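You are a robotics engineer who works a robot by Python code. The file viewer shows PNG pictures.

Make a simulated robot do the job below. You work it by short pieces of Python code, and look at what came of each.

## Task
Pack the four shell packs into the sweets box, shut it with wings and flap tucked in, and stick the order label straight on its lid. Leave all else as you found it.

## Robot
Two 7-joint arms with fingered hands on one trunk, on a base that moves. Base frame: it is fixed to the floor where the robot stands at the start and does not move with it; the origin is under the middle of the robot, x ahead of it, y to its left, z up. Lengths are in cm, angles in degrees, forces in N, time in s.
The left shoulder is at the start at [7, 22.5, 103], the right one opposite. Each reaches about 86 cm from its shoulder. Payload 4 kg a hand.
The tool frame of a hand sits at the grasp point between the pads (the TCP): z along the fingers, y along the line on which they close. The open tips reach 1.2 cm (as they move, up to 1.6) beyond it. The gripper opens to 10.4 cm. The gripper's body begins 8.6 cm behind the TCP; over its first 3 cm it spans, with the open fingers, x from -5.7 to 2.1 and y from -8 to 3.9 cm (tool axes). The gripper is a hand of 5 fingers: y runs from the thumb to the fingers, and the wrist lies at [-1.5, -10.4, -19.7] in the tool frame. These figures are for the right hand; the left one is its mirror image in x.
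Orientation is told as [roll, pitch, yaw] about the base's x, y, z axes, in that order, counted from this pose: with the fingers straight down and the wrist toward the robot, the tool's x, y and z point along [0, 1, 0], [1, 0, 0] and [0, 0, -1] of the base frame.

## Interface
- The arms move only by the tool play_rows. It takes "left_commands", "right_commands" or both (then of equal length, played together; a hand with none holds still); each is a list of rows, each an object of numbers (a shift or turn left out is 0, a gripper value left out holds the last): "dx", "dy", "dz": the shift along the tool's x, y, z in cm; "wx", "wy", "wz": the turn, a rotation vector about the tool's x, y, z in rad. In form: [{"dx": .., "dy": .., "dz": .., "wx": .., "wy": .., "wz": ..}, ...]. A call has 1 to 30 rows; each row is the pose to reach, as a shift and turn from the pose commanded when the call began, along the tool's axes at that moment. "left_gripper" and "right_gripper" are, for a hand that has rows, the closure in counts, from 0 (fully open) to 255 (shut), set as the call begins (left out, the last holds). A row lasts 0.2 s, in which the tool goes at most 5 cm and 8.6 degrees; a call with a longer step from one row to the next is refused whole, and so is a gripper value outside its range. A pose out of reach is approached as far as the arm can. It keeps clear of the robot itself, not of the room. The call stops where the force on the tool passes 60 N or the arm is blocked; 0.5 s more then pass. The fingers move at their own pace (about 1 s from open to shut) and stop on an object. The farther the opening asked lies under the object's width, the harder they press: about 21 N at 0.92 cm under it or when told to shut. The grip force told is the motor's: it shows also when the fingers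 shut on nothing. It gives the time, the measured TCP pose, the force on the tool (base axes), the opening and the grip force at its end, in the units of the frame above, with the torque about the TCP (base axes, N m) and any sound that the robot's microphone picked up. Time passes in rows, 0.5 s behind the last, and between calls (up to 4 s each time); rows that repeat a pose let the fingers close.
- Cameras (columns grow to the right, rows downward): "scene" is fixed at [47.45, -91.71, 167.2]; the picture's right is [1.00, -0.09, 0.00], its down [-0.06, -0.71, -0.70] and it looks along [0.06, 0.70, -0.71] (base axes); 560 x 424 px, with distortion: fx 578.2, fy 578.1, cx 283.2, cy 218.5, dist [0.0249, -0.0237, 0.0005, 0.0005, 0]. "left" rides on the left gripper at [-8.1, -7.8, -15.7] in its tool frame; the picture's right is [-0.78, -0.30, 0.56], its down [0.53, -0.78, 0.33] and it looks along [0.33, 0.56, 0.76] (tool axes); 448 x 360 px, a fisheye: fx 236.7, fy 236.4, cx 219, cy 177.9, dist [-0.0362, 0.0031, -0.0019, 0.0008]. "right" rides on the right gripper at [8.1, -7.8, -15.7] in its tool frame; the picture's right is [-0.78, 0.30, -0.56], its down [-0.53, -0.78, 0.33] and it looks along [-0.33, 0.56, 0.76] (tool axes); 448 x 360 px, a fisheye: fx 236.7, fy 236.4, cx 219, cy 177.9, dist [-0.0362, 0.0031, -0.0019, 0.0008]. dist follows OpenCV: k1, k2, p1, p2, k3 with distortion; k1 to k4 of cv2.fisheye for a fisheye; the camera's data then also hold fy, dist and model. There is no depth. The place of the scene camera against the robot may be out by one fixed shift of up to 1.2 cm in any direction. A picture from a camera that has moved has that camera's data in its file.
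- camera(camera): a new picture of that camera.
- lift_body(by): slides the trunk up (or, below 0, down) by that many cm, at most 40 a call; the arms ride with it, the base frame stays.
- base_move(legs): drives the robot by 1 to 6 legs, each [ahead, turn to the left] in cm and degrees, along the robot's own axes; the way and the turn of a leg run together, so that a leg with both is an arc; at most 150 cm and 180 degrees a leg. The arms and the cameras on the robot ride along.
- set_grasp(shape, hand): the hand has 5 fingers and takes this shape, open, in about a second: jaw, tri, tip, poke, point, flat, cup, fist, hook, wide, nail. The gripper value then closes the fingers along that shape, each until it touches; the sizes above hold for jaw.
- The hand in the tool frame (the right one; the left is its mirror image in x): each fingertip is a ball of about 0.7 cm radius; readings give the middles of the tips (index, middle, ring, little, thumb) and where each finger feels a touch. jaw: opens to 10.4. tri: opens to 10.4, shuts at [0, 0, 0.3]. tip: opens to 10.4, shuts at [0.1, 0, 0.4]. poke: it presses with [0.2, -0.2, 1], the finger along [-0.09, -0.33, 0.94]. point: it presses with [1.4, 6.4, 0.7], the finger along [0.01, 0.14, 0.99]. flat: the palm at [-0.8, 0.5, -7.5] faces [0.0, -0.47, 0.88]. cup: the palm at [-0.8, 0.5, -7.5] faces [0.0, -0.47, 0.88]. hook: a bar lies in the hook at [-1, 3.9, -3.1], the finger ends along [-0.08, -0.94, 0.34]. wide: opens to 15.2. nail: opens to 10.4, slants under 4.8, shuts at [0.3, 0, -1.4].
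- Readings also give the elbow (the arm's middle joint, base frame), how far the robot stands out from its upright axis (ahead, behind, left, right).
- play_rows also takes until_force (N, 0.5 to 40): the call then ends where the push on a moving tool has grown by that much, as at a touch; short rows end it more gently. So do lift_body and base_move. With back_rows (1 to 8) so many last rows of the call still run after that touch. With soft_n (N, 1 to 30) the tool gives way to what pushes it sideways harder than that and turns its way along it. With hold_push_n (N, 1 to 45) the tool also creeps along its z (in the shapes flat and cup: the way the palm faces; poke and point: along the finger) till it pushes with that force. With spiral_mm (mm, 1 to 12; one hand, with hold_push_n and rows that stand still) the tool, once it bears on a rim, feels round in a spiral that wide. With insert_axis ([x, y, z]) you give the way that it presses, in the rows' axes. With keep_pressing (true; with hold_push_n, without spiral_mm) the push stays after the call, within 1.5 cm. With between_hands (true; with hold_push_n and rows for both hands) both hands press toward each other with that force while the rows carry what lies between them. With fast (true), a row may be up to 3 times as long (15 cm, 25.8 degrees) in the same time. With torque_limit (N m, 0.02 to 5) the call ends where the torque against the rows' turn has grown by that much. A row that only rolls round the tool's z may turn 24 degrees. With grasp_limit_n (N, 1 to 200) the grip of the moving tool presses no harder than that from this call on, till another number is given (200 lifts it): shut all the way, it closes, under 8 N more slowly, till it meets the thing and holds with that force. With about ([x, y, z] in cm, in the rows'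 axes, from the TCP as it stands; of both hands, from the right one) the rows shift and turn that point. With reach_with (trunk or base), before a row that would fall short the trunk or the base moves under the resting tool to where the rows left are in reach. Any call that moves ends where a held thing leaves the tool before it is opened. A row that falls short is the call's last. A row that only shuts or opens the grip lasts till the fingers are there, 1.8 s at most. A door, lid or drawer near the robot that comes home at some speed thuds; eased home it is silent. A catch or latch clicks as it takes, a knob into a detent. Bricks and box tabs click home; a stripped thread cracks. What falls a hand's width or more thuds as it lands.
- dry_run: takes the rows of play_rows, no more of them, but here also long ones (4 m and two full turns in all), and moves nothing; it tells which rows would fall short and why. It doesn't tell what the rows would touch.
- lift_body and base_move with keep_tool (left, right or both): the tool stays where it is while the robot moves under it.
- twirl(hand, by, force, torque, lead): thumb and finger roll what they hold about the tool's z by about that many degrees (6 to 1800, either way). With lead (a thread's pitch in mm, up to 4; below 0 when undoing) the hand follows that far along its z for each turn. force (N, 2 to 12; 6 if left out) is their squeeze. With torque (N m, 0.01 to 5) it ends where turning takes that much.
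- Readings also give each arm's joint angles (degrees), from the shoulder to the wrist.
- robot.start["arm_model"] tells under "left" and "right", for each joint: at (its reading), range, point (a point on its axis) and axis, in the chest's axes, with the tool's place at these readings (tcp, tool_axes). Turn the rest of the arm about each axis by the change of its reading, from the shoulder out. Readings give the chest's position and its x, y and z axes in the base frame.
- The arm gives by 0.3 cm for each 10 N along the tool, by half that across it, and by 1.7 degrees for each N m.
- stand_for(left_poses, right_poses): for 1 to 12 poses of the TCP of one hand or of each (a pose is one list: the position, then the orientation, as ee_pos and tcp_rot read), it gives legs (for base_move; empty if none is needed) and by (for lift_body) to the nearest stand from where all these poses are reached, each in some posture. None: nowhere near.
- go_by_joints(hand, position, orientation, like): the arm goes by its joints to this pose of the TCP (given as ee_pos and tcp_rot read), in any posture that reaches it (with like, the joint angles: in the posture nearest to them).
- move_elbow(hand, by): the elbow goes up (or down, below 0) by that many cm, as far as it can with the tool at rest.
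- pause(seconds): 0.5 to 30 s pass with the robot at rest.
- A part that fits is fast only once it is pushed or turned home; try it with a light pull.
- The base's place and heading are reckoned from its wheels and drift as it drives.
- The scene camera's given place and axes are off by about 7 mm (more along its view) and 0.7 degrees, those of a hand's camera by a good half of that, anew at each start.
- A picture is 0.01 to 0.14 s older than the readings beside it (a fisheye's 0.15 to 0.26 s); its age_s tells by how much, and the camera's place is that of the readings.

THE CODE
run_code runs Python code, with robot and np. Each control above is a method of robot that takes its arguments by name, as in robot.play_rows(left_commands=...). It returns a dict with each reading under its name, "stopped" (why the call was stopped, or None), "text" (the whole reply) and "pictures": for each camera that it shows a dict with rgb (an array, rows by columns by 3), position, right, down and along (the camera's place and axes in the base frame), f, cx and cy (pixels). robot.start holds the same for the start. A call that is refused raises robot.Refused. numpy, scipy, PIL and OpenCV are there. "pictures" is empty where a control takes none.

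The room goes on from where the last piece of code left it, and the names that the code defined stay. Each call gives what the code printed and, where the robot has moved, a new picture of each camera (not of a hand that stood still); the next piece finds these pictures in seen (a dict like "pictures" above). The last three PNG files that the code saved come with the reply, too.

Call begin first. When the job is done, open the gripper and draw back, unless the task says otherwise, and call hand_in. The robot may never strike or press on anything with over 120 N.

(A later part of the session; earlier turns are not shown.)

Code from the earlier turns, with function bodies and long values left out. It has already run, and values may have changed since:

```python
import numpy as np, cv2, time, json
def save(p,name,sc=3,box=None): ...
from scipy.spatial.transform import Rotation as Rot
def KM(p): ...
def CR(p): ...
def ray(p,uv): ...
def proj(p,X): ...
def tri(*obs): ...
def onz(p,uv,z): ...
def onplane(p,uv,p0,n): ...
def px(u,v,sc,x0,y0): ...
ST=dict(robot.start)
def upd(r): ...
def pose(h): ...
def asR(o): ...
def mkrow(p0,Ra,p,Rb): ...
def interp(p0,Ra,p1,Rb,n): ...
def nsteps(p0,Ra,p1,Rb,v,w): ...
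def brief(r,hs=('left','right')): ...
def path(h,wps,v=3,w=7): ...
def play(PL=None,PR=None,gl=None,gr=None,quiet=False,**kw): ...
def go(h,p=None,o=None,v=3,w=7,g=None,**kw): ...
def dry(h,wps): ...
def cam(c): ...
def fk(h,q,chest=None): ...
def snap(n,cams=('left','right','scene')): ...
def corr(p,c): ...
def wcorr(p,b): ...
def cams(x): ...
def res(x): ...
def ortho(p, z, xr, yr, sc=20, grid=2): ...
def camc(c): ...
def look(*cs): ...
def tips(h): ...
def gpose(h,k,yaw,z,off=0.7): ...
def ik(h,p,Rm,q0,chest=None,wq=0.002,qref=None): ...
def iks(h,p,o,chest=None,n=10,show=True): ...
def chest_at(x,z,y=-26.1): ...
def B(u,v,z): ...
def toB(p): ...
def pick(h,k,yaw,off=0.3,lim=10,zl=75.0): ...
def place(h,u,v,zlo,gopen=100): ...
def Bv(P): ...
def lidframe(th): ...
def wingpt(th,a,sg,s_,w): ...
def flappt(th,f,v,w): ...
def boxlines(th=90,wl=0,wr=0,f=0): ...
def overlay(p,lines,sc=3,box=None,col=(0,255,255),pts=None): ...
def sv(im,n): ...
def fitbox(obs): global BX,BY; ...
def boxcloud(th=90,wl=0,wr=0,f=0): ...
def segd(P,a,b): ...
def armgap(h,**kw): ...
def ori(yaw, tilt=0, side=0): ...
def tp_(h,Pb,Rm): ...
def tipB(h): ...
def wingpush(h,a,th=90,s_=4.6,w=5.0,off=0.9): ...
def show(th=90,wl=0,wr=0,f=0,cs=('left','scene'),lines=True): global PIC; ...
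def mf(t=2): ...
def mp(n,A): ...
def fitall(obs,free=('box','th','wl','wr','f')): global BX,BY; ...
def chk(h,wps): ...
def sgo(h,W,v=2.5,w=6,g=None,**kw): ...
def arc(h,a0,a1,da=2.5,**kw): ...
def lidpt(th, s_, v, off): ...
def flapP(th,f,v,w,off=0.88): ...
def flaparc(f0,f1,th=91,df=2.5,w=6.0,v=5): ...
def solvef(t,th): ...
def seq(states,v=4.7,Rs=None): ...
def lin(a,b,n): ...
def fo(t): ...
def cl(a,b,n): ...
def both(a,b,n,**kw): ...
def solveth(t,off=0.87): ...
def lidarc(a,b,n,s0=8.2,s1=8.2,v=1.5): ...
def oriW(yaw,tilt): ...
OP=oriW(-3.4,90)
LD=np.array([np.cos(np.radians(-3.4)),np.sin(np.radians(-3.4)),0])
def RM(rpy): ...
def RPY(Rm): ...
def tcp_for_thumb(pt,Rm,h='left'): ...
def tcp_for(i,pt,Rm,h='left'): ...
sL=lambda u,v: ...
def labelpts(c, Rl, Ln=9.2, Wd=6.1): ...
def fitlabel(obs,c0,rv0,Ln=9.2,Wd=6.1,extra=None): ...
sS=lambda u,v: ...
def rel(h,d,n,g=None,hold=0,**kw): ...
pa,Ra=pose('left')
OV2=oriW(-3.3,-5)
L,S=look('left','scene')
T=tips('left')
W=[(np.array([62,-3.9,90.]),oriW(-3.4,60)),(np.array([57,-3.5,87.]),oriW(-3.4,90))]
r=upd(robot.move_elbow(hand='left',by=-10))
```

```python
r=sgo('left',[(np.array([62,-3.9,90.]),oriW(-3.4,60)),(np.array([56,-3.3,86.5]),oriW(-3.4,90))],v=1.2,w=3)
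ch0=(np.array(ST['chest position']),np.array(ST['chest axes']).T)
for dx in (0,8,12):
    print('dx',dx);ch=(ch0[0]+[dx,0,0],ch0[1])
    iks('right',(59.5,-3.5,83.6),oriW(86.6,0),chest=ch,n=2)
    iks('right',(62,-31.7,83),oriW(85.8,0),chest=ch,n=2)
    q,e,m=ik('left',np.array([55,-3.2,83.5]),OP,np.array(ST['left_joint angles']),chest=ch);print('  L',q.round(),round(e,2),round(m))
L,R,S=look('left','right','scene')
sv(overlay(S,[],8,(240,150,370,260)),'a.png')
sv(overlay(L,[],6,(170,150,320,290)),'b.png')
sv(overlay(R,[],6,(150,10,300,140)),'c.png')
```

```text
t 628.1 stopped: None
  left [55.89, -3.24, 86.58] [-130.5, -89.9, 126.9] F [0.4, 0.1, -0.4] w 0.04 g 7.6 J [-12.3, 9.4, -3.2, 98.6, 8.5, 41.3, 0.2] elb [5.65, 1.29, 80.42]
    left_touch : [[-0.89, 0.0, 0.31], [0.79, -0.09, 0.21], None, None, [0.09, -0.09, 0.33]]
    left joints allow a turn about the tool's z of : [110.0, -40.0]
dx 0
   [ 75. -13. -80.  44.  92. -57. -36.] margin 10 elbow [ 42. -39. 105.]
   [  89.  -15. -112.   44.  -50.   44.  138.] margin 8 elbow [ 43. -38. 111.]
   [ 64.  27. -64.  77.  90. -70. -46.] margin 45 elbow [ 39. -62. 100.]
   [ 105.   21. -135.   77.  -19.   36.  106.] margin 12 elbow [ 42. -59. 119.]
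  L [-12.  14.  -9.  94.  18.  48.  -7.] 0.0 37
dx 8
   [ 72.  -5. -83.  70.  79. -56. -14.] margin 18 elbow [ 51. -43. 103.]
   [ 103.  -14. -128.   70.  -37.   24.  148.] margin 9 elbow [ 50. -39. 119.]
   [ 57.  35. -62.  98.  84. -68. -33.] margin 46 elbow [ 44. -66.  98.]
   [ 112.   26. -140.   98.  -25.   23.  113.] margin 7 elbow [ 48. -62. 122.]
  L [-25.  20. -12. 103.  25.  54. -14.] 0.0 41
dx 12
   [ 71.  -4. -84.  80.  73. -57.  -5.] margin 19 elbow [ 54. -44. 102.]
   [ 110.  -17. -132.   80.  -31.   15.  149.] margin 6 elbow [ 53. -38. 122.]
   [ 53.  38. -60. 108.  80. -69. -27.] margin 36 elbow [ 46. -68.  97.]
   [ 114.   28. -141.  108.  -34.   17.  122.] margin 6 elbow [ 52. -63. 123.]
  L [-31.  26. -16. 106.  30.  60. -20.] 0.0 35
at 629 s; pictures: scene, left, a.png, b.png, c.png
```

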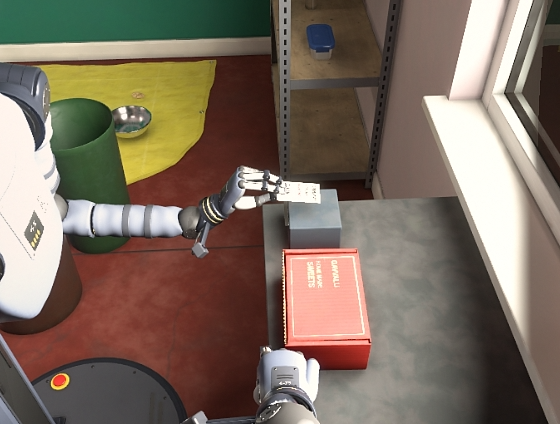

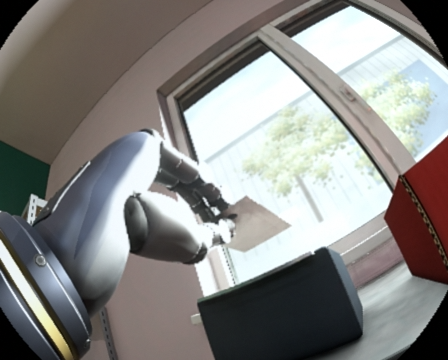

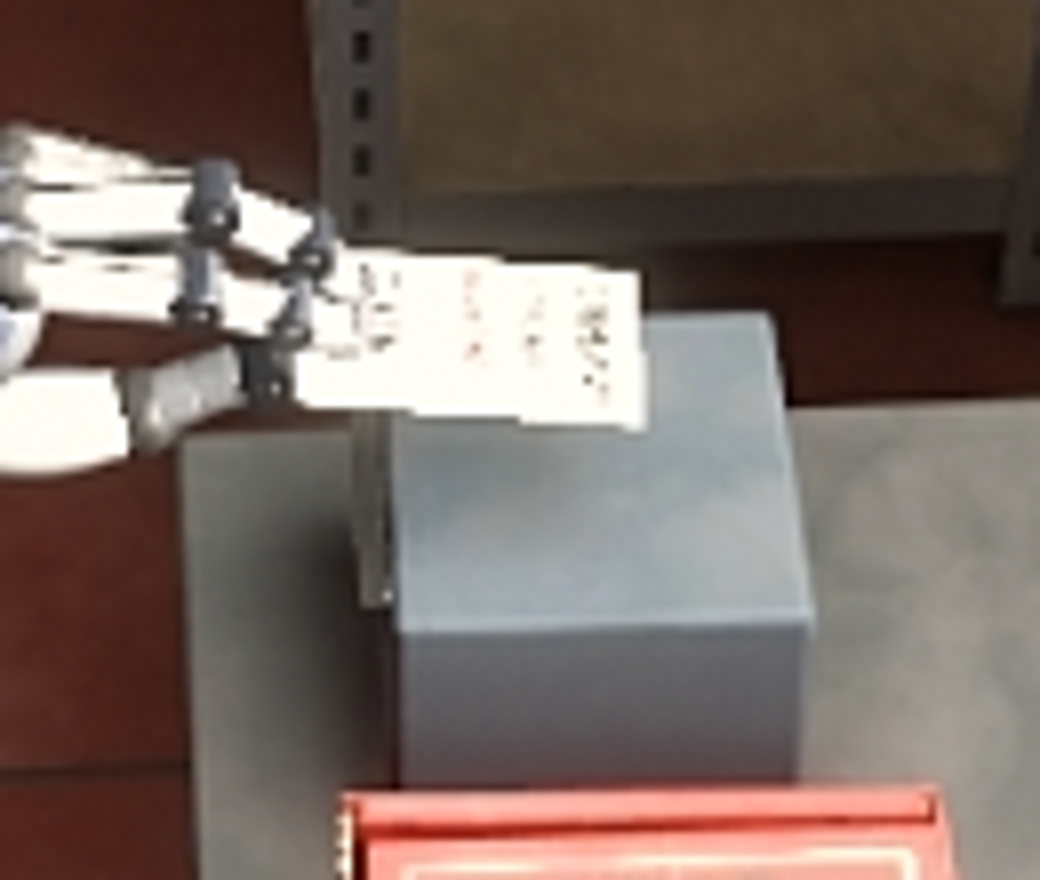

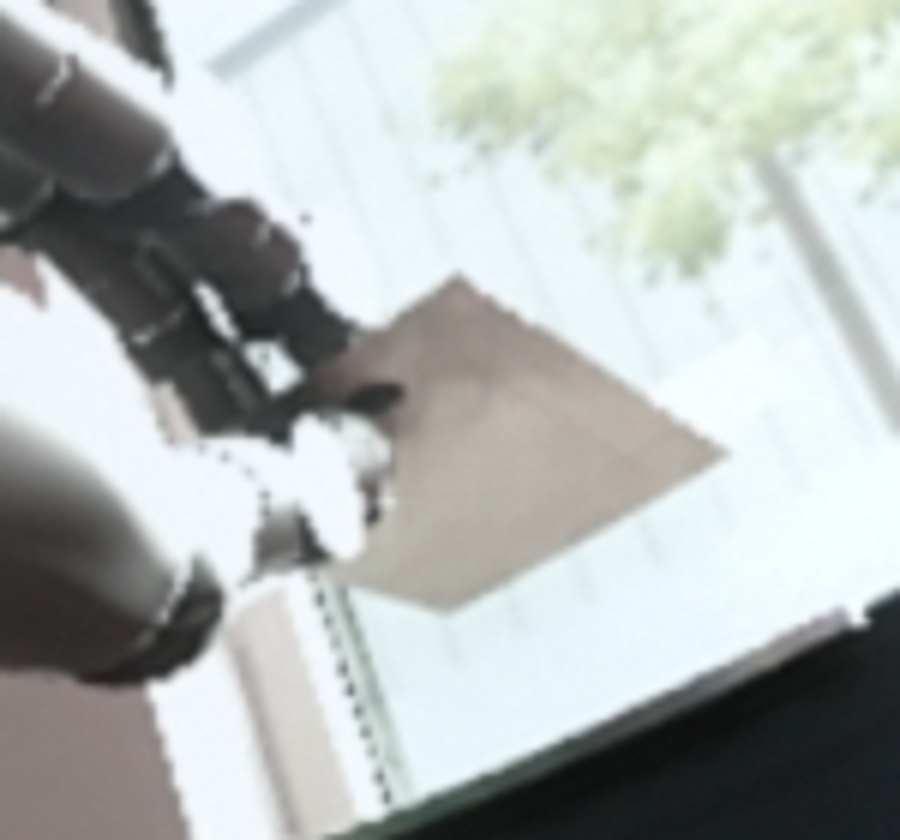

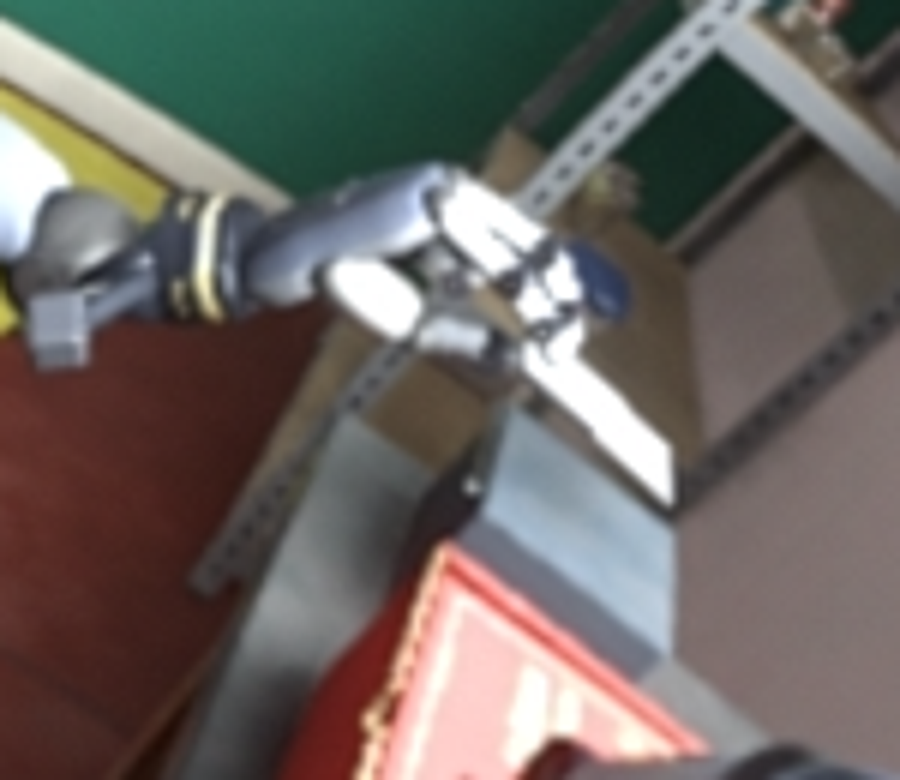

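```python
sL=lambda u,v:px(u,v,6,170,150);sS=lambda u,v:px(u,v,8,240,150);sR=lambda u,v:px(u,v,6,150,10)
obs=[(L,1,sL(460,272)),(L,2,sL(731,454)),(L,3,sL(447,613)),(S,1,sS(295,403)),(S,2,sS(646,430)),(S,3,sS(639,271)),(R,2,sR(674,508)),(R,3,sR(671,447))]
xl,XL=fitlabel(obs,(59,-3.4,86),(0,5,-3.4))
xl2,XL2=fitlabel(obs[:3],xl[:3],xl[3:],extra=lambda X,x:[10*(pose('left')[1].T@((X[0]+X[1])/2*0.85+(X[2]+X[3])/2*0.15-pose('left')[0]))[1]+0.5])
pa,Ra=pose('left');print((XL-pa)@Ra);print((XL2-pa)@Ra)
r=upd(robot.set_grasp(shape='tri',hand='right'))
r=rel('right',(0,0,0),5,g=45);print(ST['right_fingertips'])
```

```text
label c [59.48 -3.45 86.22] rpy [-0.6  5.8 -4.6] res [ 0.  -0.   0.1  0.   0.1 -0.2 -0.1  0.   0.8 -0.6 -0.1 -0.3 -1.2 -0.5 -0.4  0.9]
[[55.16 -0.04 86.66]
 [54.67 -6.12 86.72]
 [63.79 -6.86 85.78]
 [64.28 -0.78 85.72]]
label c [59.46 -3.44 86.2 ] rpy [-0.8  5.8 -4.6] res [-0. -0. -0.  0.  0. -0. -0.]
[[55.14 -0.04 86.62]
 [54.66 -6.12 86.71]
 [63.78 -6.85 85.78]
 [64.26 -0.77 85.7 ]]
[[ 3.16  0.08 -0.95]
 [-2.94  0.14 -1.07]
 [-3.12 -0.81  8.08]
 [ 2.98 -0.86  8.2 ]]
[[ 3.16  0.05 -0.97]
 [-2.94  0.13 -1.08]
 [-3.11 -0.8   8.07]
 [ 2.99 -0.88  8.18]]
t 630.9 stopped: None
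  right [50.76, -52.26, 92.12] [0.4, -10.1, 84.5] F [0.5, -0.2, 0.0] w 8.81 g 0.0 J [40.3, 63.2, -30.7, 102.5, 111.7, -79.6, -55.6] elb [23.63, -78.03, 101.48]
    left_mean force : [-0.01, -0.15, 0.06]
    left_touch : [[-0.91, -0.01, 0.35], [0.85, -0.03, 0.34], None, None, [-0.05, 0.03, 0.31]]
    right_mean force : [-0.07, 0.0, 0.03]
    right joints allow a turn about the tool's z of : [200.0, -140.0]
[[0.69, 4.95, 0.44], [-0.94, 5.0, 0.4], [-2.53, -0.66, -5.57], [-3.64, -0.82, -6.21], [0.01, -5.06, 0.35]]
at 631 s; pictures: scene, right, left
```

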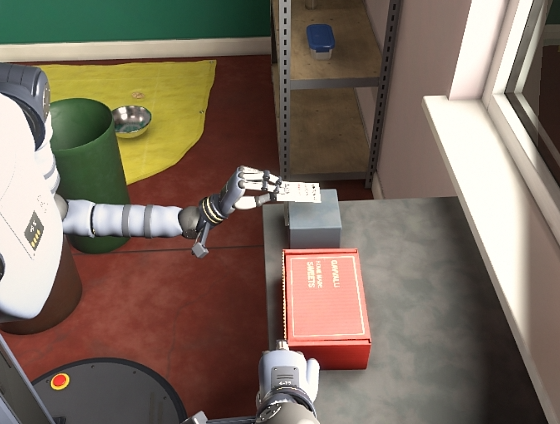

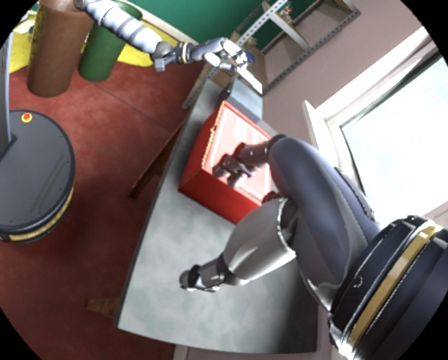

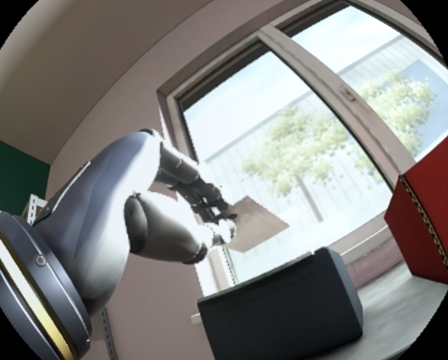

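```python
pa,Ra=pose('left')
Rl=Rot.from_euler('xyz',xl2[3:],degrees=True).as_matrix()
LIN=(Ra.T@(xl2[:3]-pa),Ra.T@Rl)   # label in left tool frame
def hand_for_label(IN,c,yaw,pitch=0):
    Rw=Rot.from_euler('xyz',[0,pitch,yaw],degrees=True).as_matrix();Rt=Rw@IN[1].T
    return np.array(c)-Rt@IN[0],Rt
def label_now(h,IN):
    p_,R_=pose(h);return p_+R_@IN[0],R_@IN[1]
HL=hand_for_label(LIN,(58.8,-4.3,83.7),-6)
print(HL[0],RPY(HL[1]))
r=sgo('left',[HL],v=1,w=2);r=go('left',*HL)
c_,Rl=label_now('left',LIN);print(c_,Rot.from_matrix(Rl).as_euler('xyz',degrees=True))
OR_=oriW(84,0)
G=c_+Rl@np.array([1.5,0,0])+[0,0,0.45];print(G)
W=[(np.array([58,-35,93.]),oriW(84,4)),(G+[0.5,-8,8],OR_),(G+[0.5,0,6],OR_),(G,OR_)]
print(chk('right',W))
```

```text
[55.24 -4.01 83.71] [ 173.87  -84.15 -178.83]
t 632.2 stopped: None
  left [55.17, -3.96, 83.71] [171.9, -84.4, -177.2] F [0.4, -0.6, 0.8] w 0.0 g 8.2 J [-9.6, 11.6, -7.4, 88.1, 10.4, 55.5, -1.1] elb [7.11, 2.12, 80.29]
    left_touch : [[-0.95, 0.01, 0.23], [0.81, -0.16, 0.29], None, None, [-0.02, -0.15, 0.31]]
    left joints allow a turn about the tool's z of : [290.0, -60.0]
t 632.7 stopped: None
  left [55.4, -3.95, 83.72] [172.7, -83.9, -177.5] F [0.4, -1.0, 0.3] w 0.0 g 7.9 J [-9.1, 12.1, -8.5, 87.5, 12.1, 56.3, -2.8] elb [7.54, 2.5, 80.37]
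    left_touch : [[-0.75, 0.04, 0.31], [0.8, -0.1, 0.24], None, None, [0.02, -0.12, 0.29]]
    left joints allow a turn about the tool's z of : [290.0, -60.0]
[58.96 -4.23 83.72] [ 0.15 -0.23 -5.84]
[60.45 -4.38 84.18]
True
at 633 s; pictures: scene, left
```

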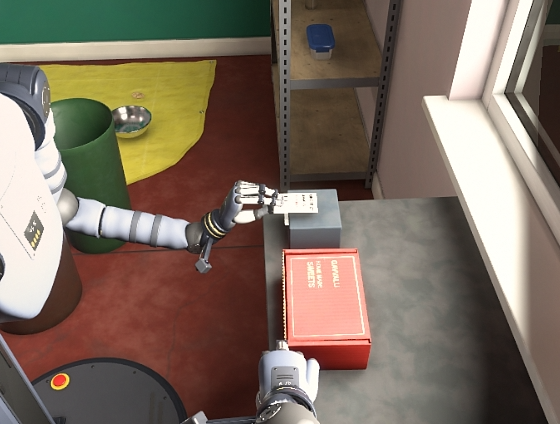

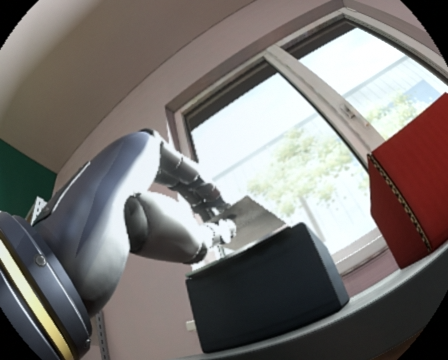

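```python
r=sgo('right',W[:1],v=2.5,w=4)
RL0,=look('right')
r=sgo('right',W[1:3]+[(G+[0.3,0,4],OR_)],v=2,w=4)
L,R,S=look('left','right','scene')
c_,Rl=label_now('left',LIN);XL=labelpts(c_,Rl);LB=np.vstack([XL,XL[:1]])
T=tips('right');print(T)
sv(overlay(RL0,boxlines(0,90,90,90),2.5),'a.png')
sv(overlay(L,[LB],4,(150,80,370,300),pts=T[[0,1,4]]),'b.png')
sv(overlay(R,[LB],4,(100,100,340,340),pts=T[[0,1,4]]),'c.png')
```

```text
t 634.8 stopped: None
  right [57.84, -34.86, 93.0] [0.2, -4.0, 84.0] F [0.3, -0.1, -0.1] w 8.81 g 0.0 J [60.2, 33.7, -46.5, 93.4, 89.0, -81.7, -34.7] elb [36.86, -65.81, 99.78]
    left_touch : [[-0.8, 0.06, 0.31], [0.82, -0.05, 0.35], None, None, [0.11, -0.08, 0.27]]
    right joints allow a turn about the tool's z of : [220.0, -140.0]
t 639.5 stopped: None
  right [60.87, -4.47, 88.05] [-0.1, 0.2, 84.0] F [-0.2, 0.6, -0.1] w 8.81 g 0.0 J [80.1, -11.5, -80.5, 46.0, 93.3, -59.0, -31.7] elb [42.99, -40.02, 107.51]
    left_touch : [[-0.9, 0.02, 0.27], [0.88, -0.03, 0.29], None, None, [0.0, -0.09, 0.35]]
    right joints allow a turn about the tool's z of : [80.0, -10.0]
[[60.66  0.53 87.59]
 [62.28  0.42 87.64]
 [63.3  -5.34 93.64]
 [64.38 -5.6  94.28]
 [60.34 -9.5  87.74]]
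at 640 s; pictures: scene, right, a.png, b.png, c.png
```

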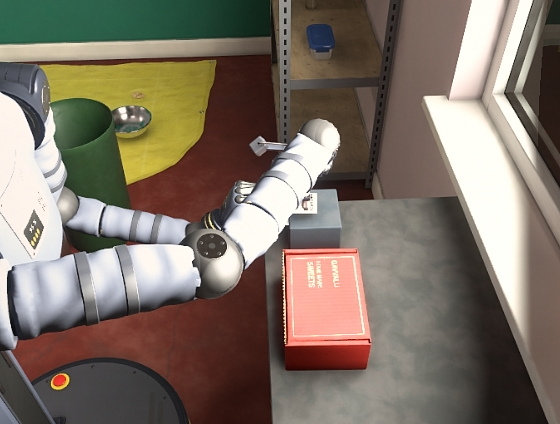

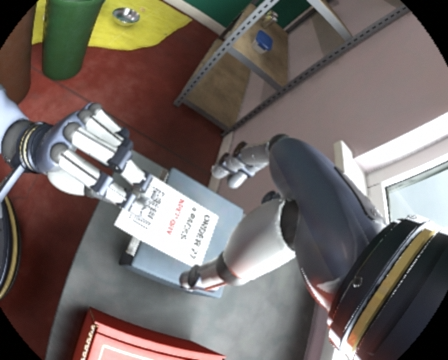

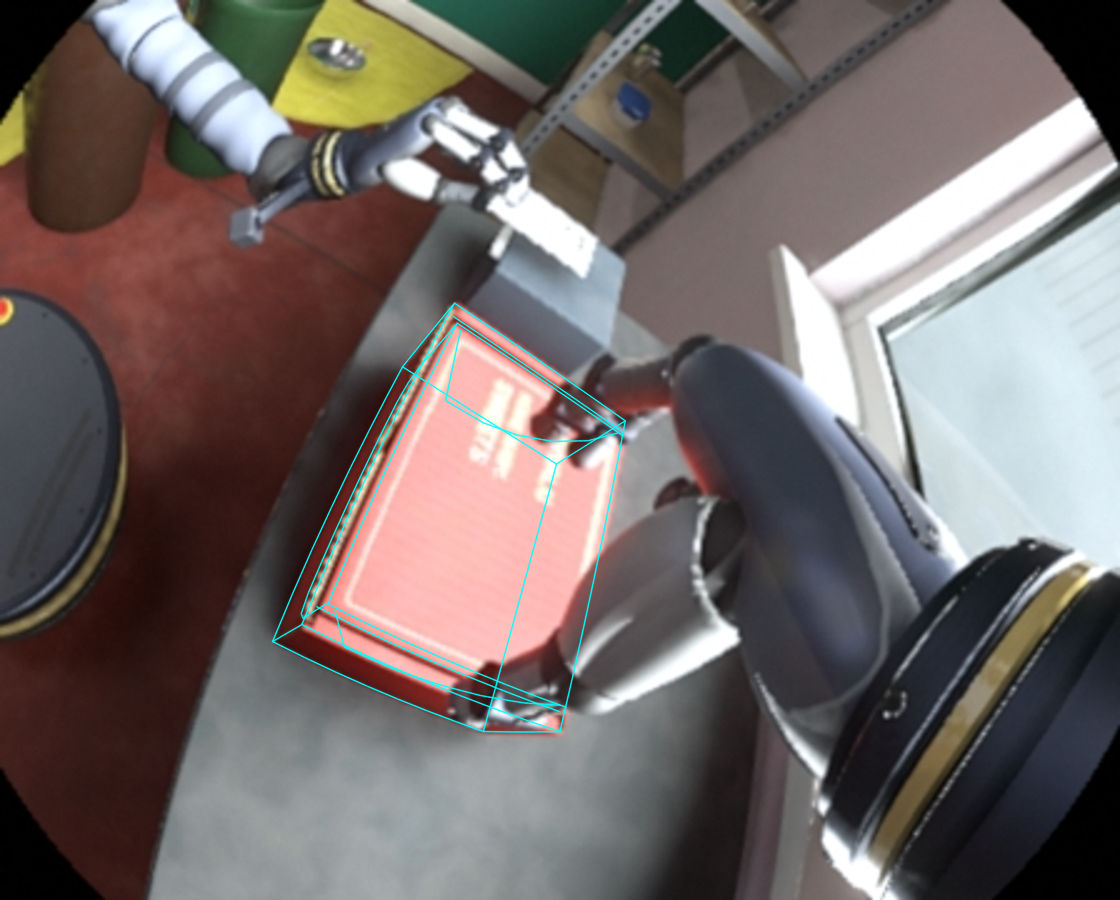

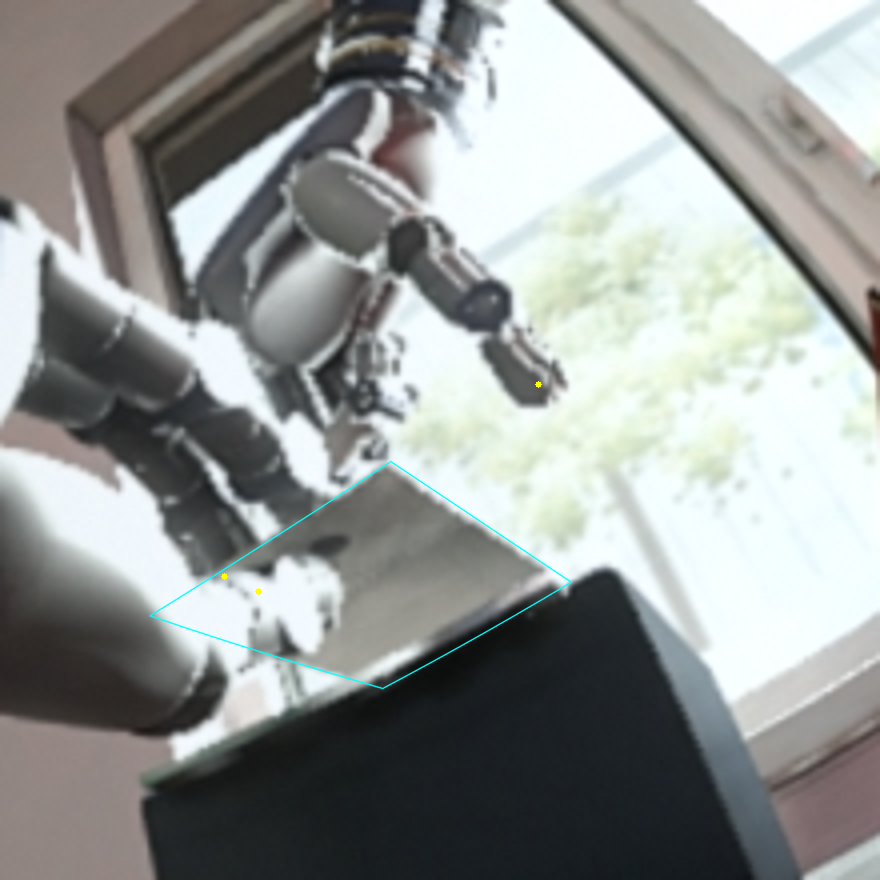

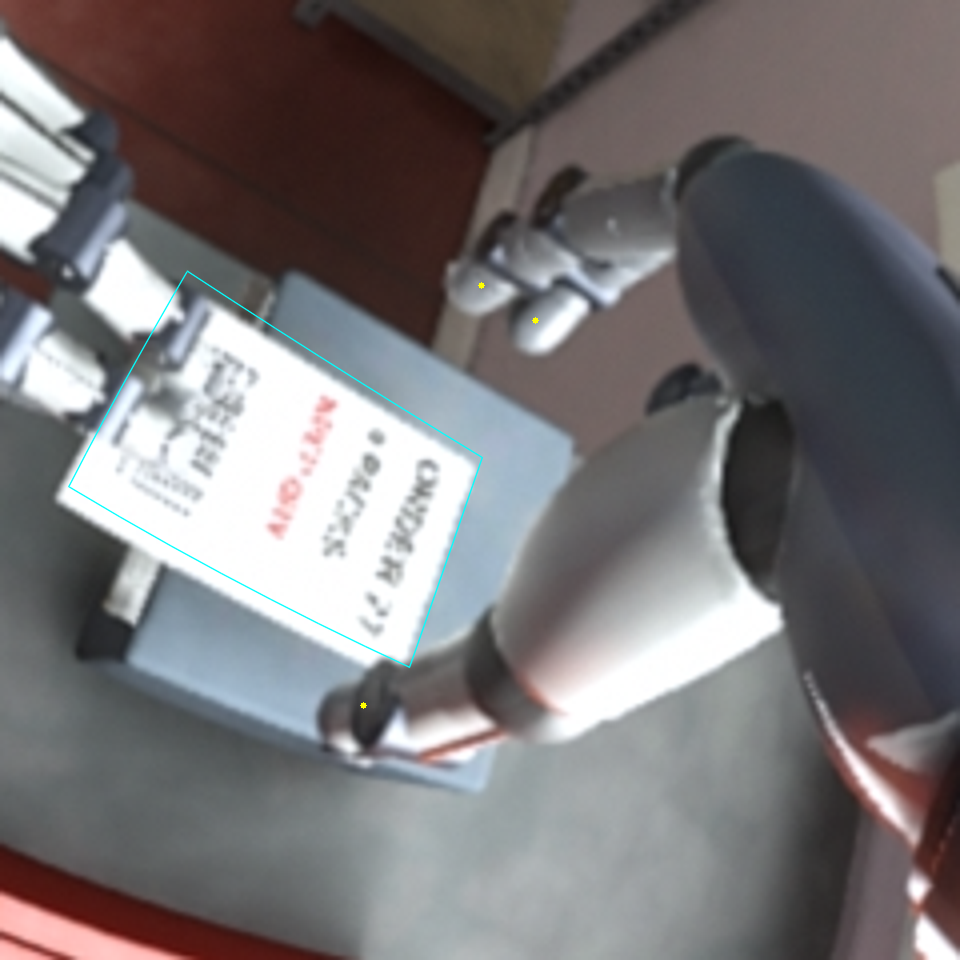

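```python
sR=lambda u,v:px(u,v,4,100,100)
obs=[(R,1,sR(56,494)),(R,3,sR(478,463)),(R,2,sR(404,676))]
_=fitlabel(obs,c_,(0,0,-6),extra=lambda X,x:[x[3],x[4]])
G2=G+[0.0,-0.25,0]
r=sgo('right',[(G2+[0,0,1.0],OR_)],v=0.6,until_force=3)
r=go('right',G2,OR_,v=0.3,g=72)
r=go('right',G2,OR_)
L,R,S=look('left','right','scene')
c_,Rl=label_now('left',LIN);XL=labelpts(c_,Rl);LB=np.vstack([XL,XL[:1]])
T=tips('right');print(T,c_)
sv(overlay(L,[LB],6,(190,150,350,290),pts=T[[0,1,4]]),'b.png')
sv(overlay(R,[LB],6,(110,130,270,300),pts=T[[0,1,4]]),'c.png')
```

```text
label c [58.77 -4.55 84.08] rpy [ 0.  -0.  -5.8] res [ 0.  -0.  -0.1 -0.1  0.   0.1  0.  -0. ]
[[54.5  -1.04 84.08]
 [53.88 -7.11 84.08]
 [63.03 -8.05 84.09]
 [63.65 -1.98 84.09]]
t 641.5 stopped: None
  right [60.39, -4.51, 85.26] [0.0, -0.3, 84.1] F [0.1, 0.3, 0.2] w 8.81 g 0.1 J [79.3, -10.4, -85.0, 47.3, 96.2, -54.9, -32.0] elb [42.97, -40.48, 106.42]
    left_touch : [[-0.92, -0.01, 0.34], [1.06, 0.01, 0.32], None, None, [0.04, 0.03, 0.34]]
    right joints allow a turn about the tool's z of : [80.0, -10.0]
t 642.8 stopped: None
  right [60.36, -4.83, 84.15] [0.0, 0.1, 83.7] F [1.2, -0.3, 0.2] w 7.57 g 0.0 J [78.2, -10.4, -85.4, 47.1, 95.5, -54.3, -32.0] elb [43.19, -40.55, 105.94]
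    left_touch : [[-0.92, -0.02, 0.27], [0.92, 0.0, 0.32], None, None, [0.02, 0.03, 0.33]]
    right joints allow a turn about the tool's z of : [80.0, -10.0]
t 643.4 stopped: None
  right [60.43, -4.5, 84.15] [-0.1, 0.1, 83.8] F [0.2, 0.7, -0.2] w 7.83 g 0.1 J [78.3, -11.0, -85.1, 45.9, 95.7, -54.6, -32.7] elb [42.57, -40.15, 106.09]
    left_touch : [[-0.94, 0.01, 0.32], [0.98, 0.01, 0.29], None, None, [-0.01, 0.04, 0.3]]
    right joints allow a turn about the tool's z of : [80.0, -10.0]
[[60.    0.05 83.72]
 [61.79 -0.16 83.71]
 [62.79 -5.47 89.57]
 [63.96 -5.72 90.36]
 [59.91 -8.95 83.71]] [58.99 -4.22 83.82]
at 644 s; pictures: scene, right, b.png, c.png
```

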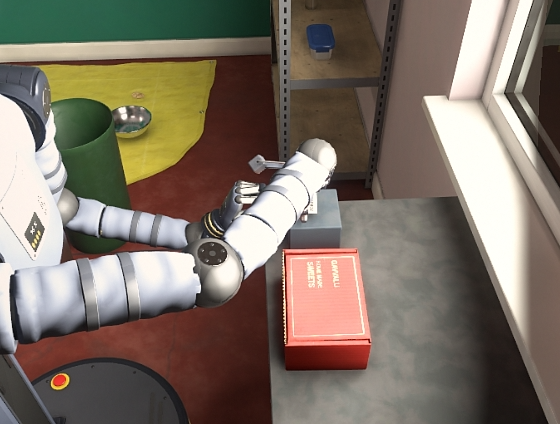

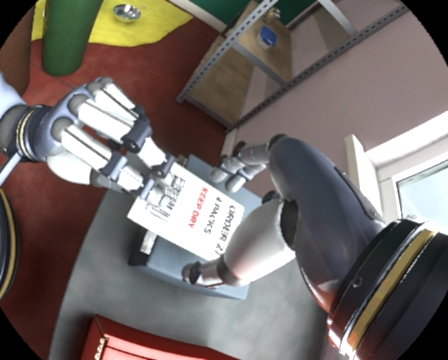

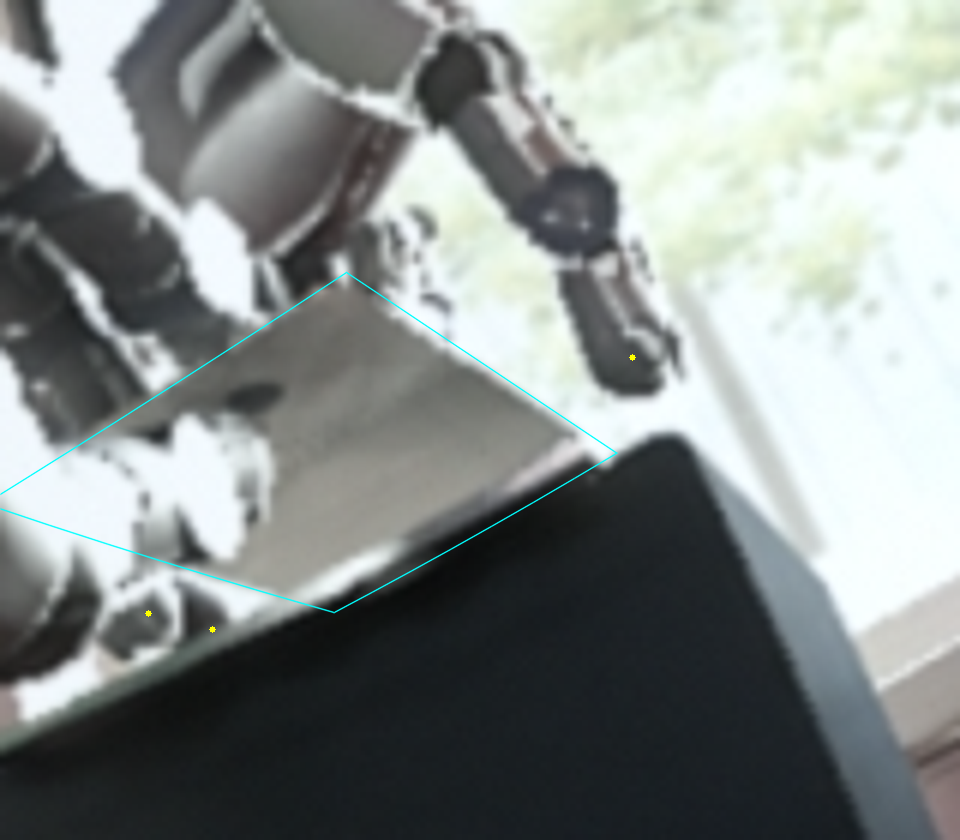

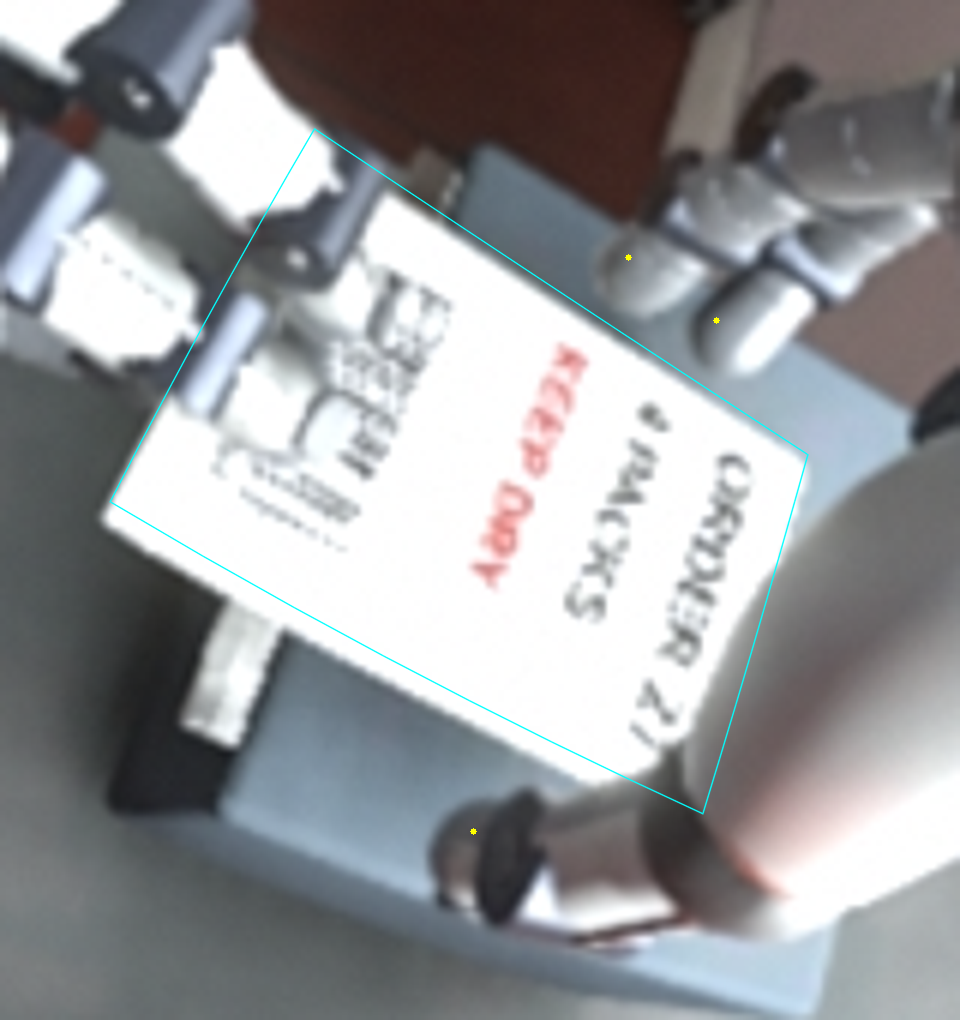

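```python
r=rel('right',(0,-0.1,0.25),3,hold=1)
r=rel('right',(0,0,0),10,g=130,grasp_limit_n=3)
mf(1)
L,R,S=look('left','right','scene')
T=tips('right');print(T,ST['right_fingertips'],ST['right_width'],ST['right_grip_force'])
sv(overlay(L,[LB],6,(190,150,350,290),pts=T[[0,1,4]]),'b.png')
sv(overlay(R,[LB],6,(110,130,270,300),pts=T[[0,1,4]]),'c.png')
```

```text
t 644.7 stopped: None
  right [60.47, -4.73, 84.48] [0.0, -0.1, 83.9] F [1.0, -0.8, -0.5] w 7.83 g 0.1 J [78.5, -10.7, -85.0, 46.4, 95.7, -54.7, -32.4] elb [43.01, -40.04, 106.37]
    left_touch : [[-0.79, -0.06, 0.26], [0.94, -0.04, 0.33], None, None, [0.0, -0.08, 0.31]]
    right joints allow a turn about the tool's z of : [80.0, -10.0]
t 647.3 stopped: None
  right [60.47, -4.72, 84.47] [0.0, -0.1, 83.9] F [-0.5, 0.7, 0.8] w 4.9 g 0.1 J [78.5, -10.8, -85.0, 46.4, 95.7, -54.7, -32.4] elb [42.84, -40.22, 106.14]
    left_mean force : [0.04, -0.19, -0.34]
    left_touch : [[-0.75, 0.04, 0.31], [0.87, -0.03, 0.21], None, None, [-0.01, -0.13, 0.45]]
    right_mean force : [-0.08, 0.05, 0.17]
    right joints allow a turn about the tool's z of : [80.0, -10.0]
meanF L [0.02, 0.16, -0.27] R [-0.17, 0.04, 0.15] touch [[-0.77, -0.03, 0.3], [0.91, -0.01, 0.21], None, None, [-0.03, -0.13, 0.36]] None
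[[59.89 -1.4  84.06]
 [61.64 -1.61 84.08]
 [62.9  -5.72 90.05]
 [63.95 -5.95 90.76]
 [60.14 -7.89 84.18]] [[0.92, 3.24, 0.42], [-0.84, 3.22, 0.4], [-2.53, -0.73, -5.58], [-3.6, -0.84, -6.29], [-0.02, -3.19, 0.28]] 4.9 0.0
at 649 s; pictures: scene, right, b.png, c.png
```

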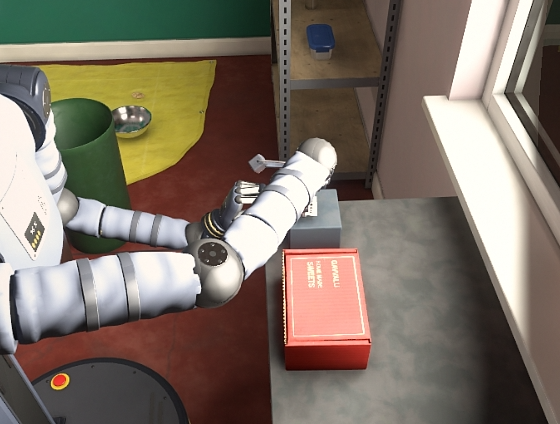

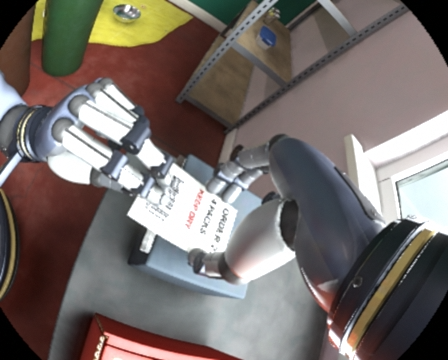

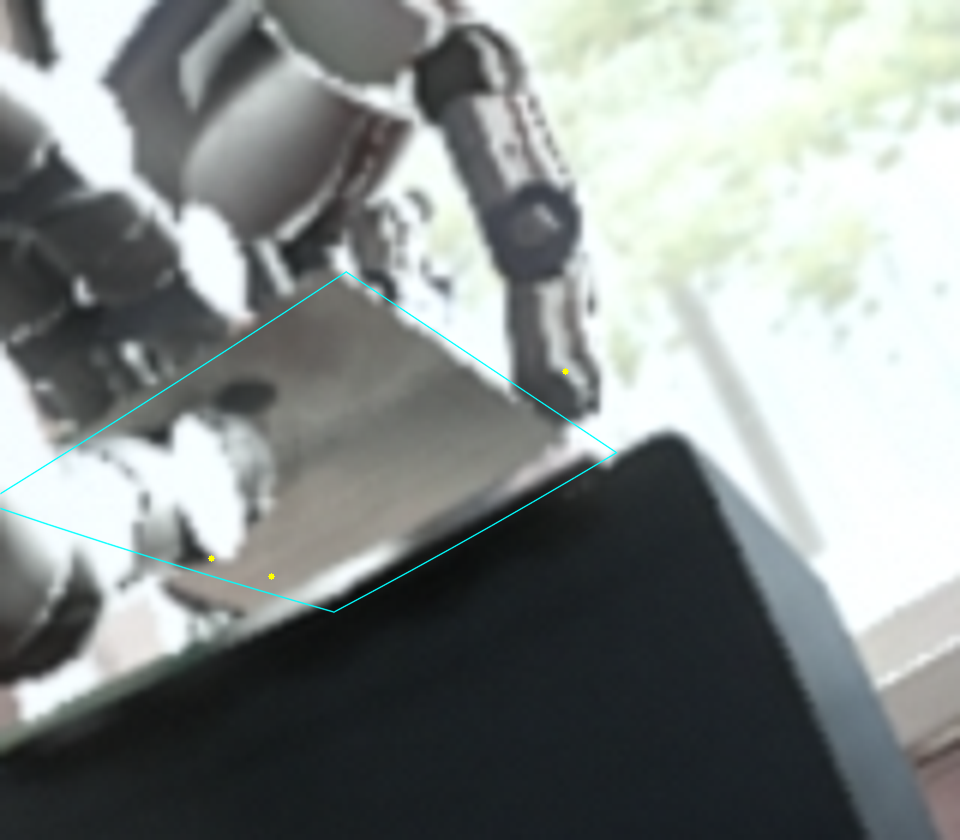

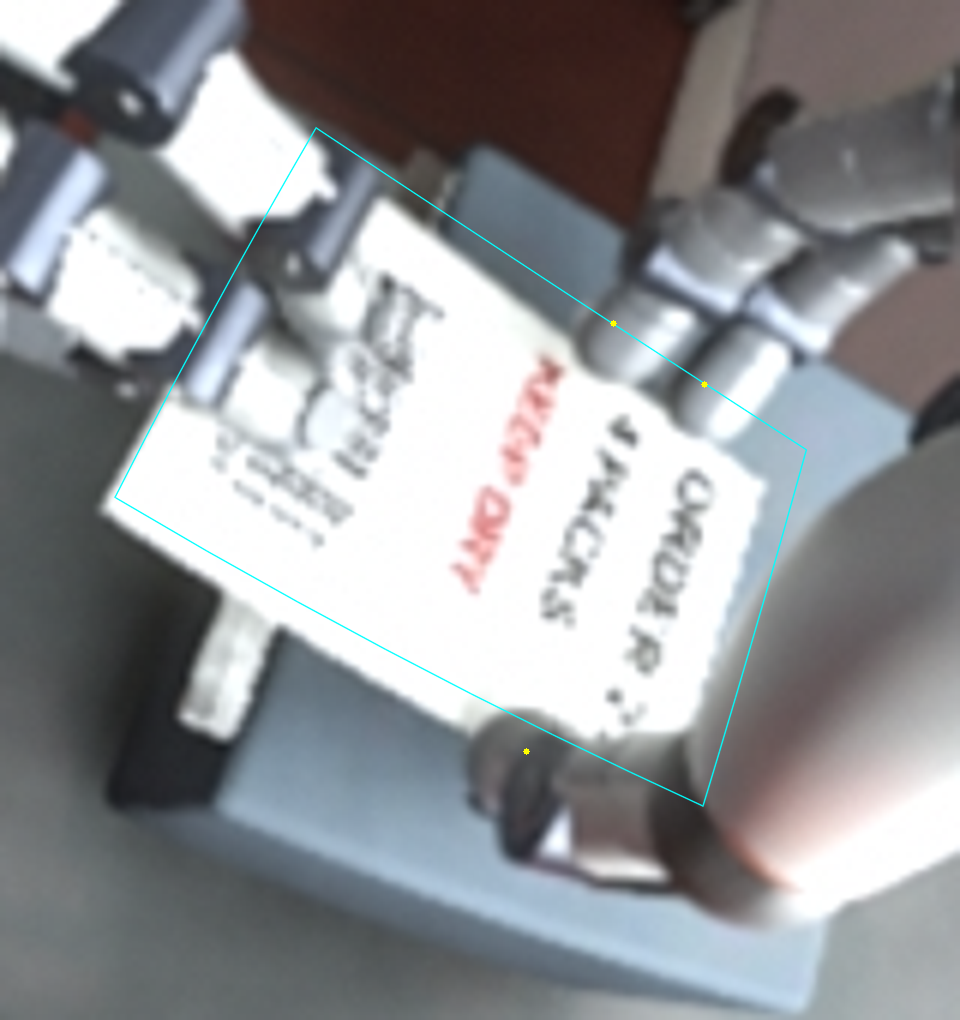

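```python
r=rel('right',(0,0,0.6),6,g=50,grasp_limit_n=10)
pa,Ra=pose('right')
r=sgo('right',[(pa+[0.5,0,6],Ra),(pa+[1.5,-10,9],Ra),(np.array([63,-42,95.]),oriW(86,5))],v=2,w=4)
L,R,S=look('left','right','scene')
print(ST['left_touch'],ST['left_fingertips'])
sv(overlay(S,[LB],8,(240,150,370,260)),'a.png')
sv(overlay(L,[LB],6,(170,150,320,290)),'b.png')
sv(overlay(R,[LB],6,(150,30,300,160)),'c.png')
```

```text
t 650.9 stopped: None
  right [60.47, -4.67, 85.03] [0.0, -0.1, 83.9] F [0.2, -0.5, -0.5] w 8.44 g 0.0 J [79.0, -10.7, -84.8, 46.7, 95.7, -55.1, -31.9] elb [42.67, -40.31, 106.45]
    left_touch : [[-0.74, 0.11, 0.31], [0.89, 0.02, 0.29], None, None, [0.11, 0.0, 0.3]]
    right joints allow a turn about the tool's z of : [80.0, -10.0]
t 656.2 stopped: None
  right [63.08, -42.04, 95.0] [0.0, -4.9, 86.4] F [-0.2, 0.1, -0.6] w 8.44 g 0.1 J [79.9, 42.4, -70.9, 76.9, 113.4, -74.6, -54.7] elb [36.82, -69.45, 109.0]
    left_touch : [[-0.79, 0.0, 0.29], [0.89, 0.08, 0.29], None, None, [0.12, -0.17, 0.26]]
    right joints allow a turn about the tool's z of : [230.0, -110.0]
[[-0.82, -0.02, 0.28], [0.94, 0.03, 0.28], None, None, [0.14, 0.08, 0.29]] [[-0.83, 0.49, 0.44], [0.94, 0.51, 0.32], [2.5, -0.37, -6.48], [3.68, -0.6, -7.12], [0.12, -0.58, 0.19]]
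at 657 s; pictures: scene, right, a.png, b.png, c.png
```

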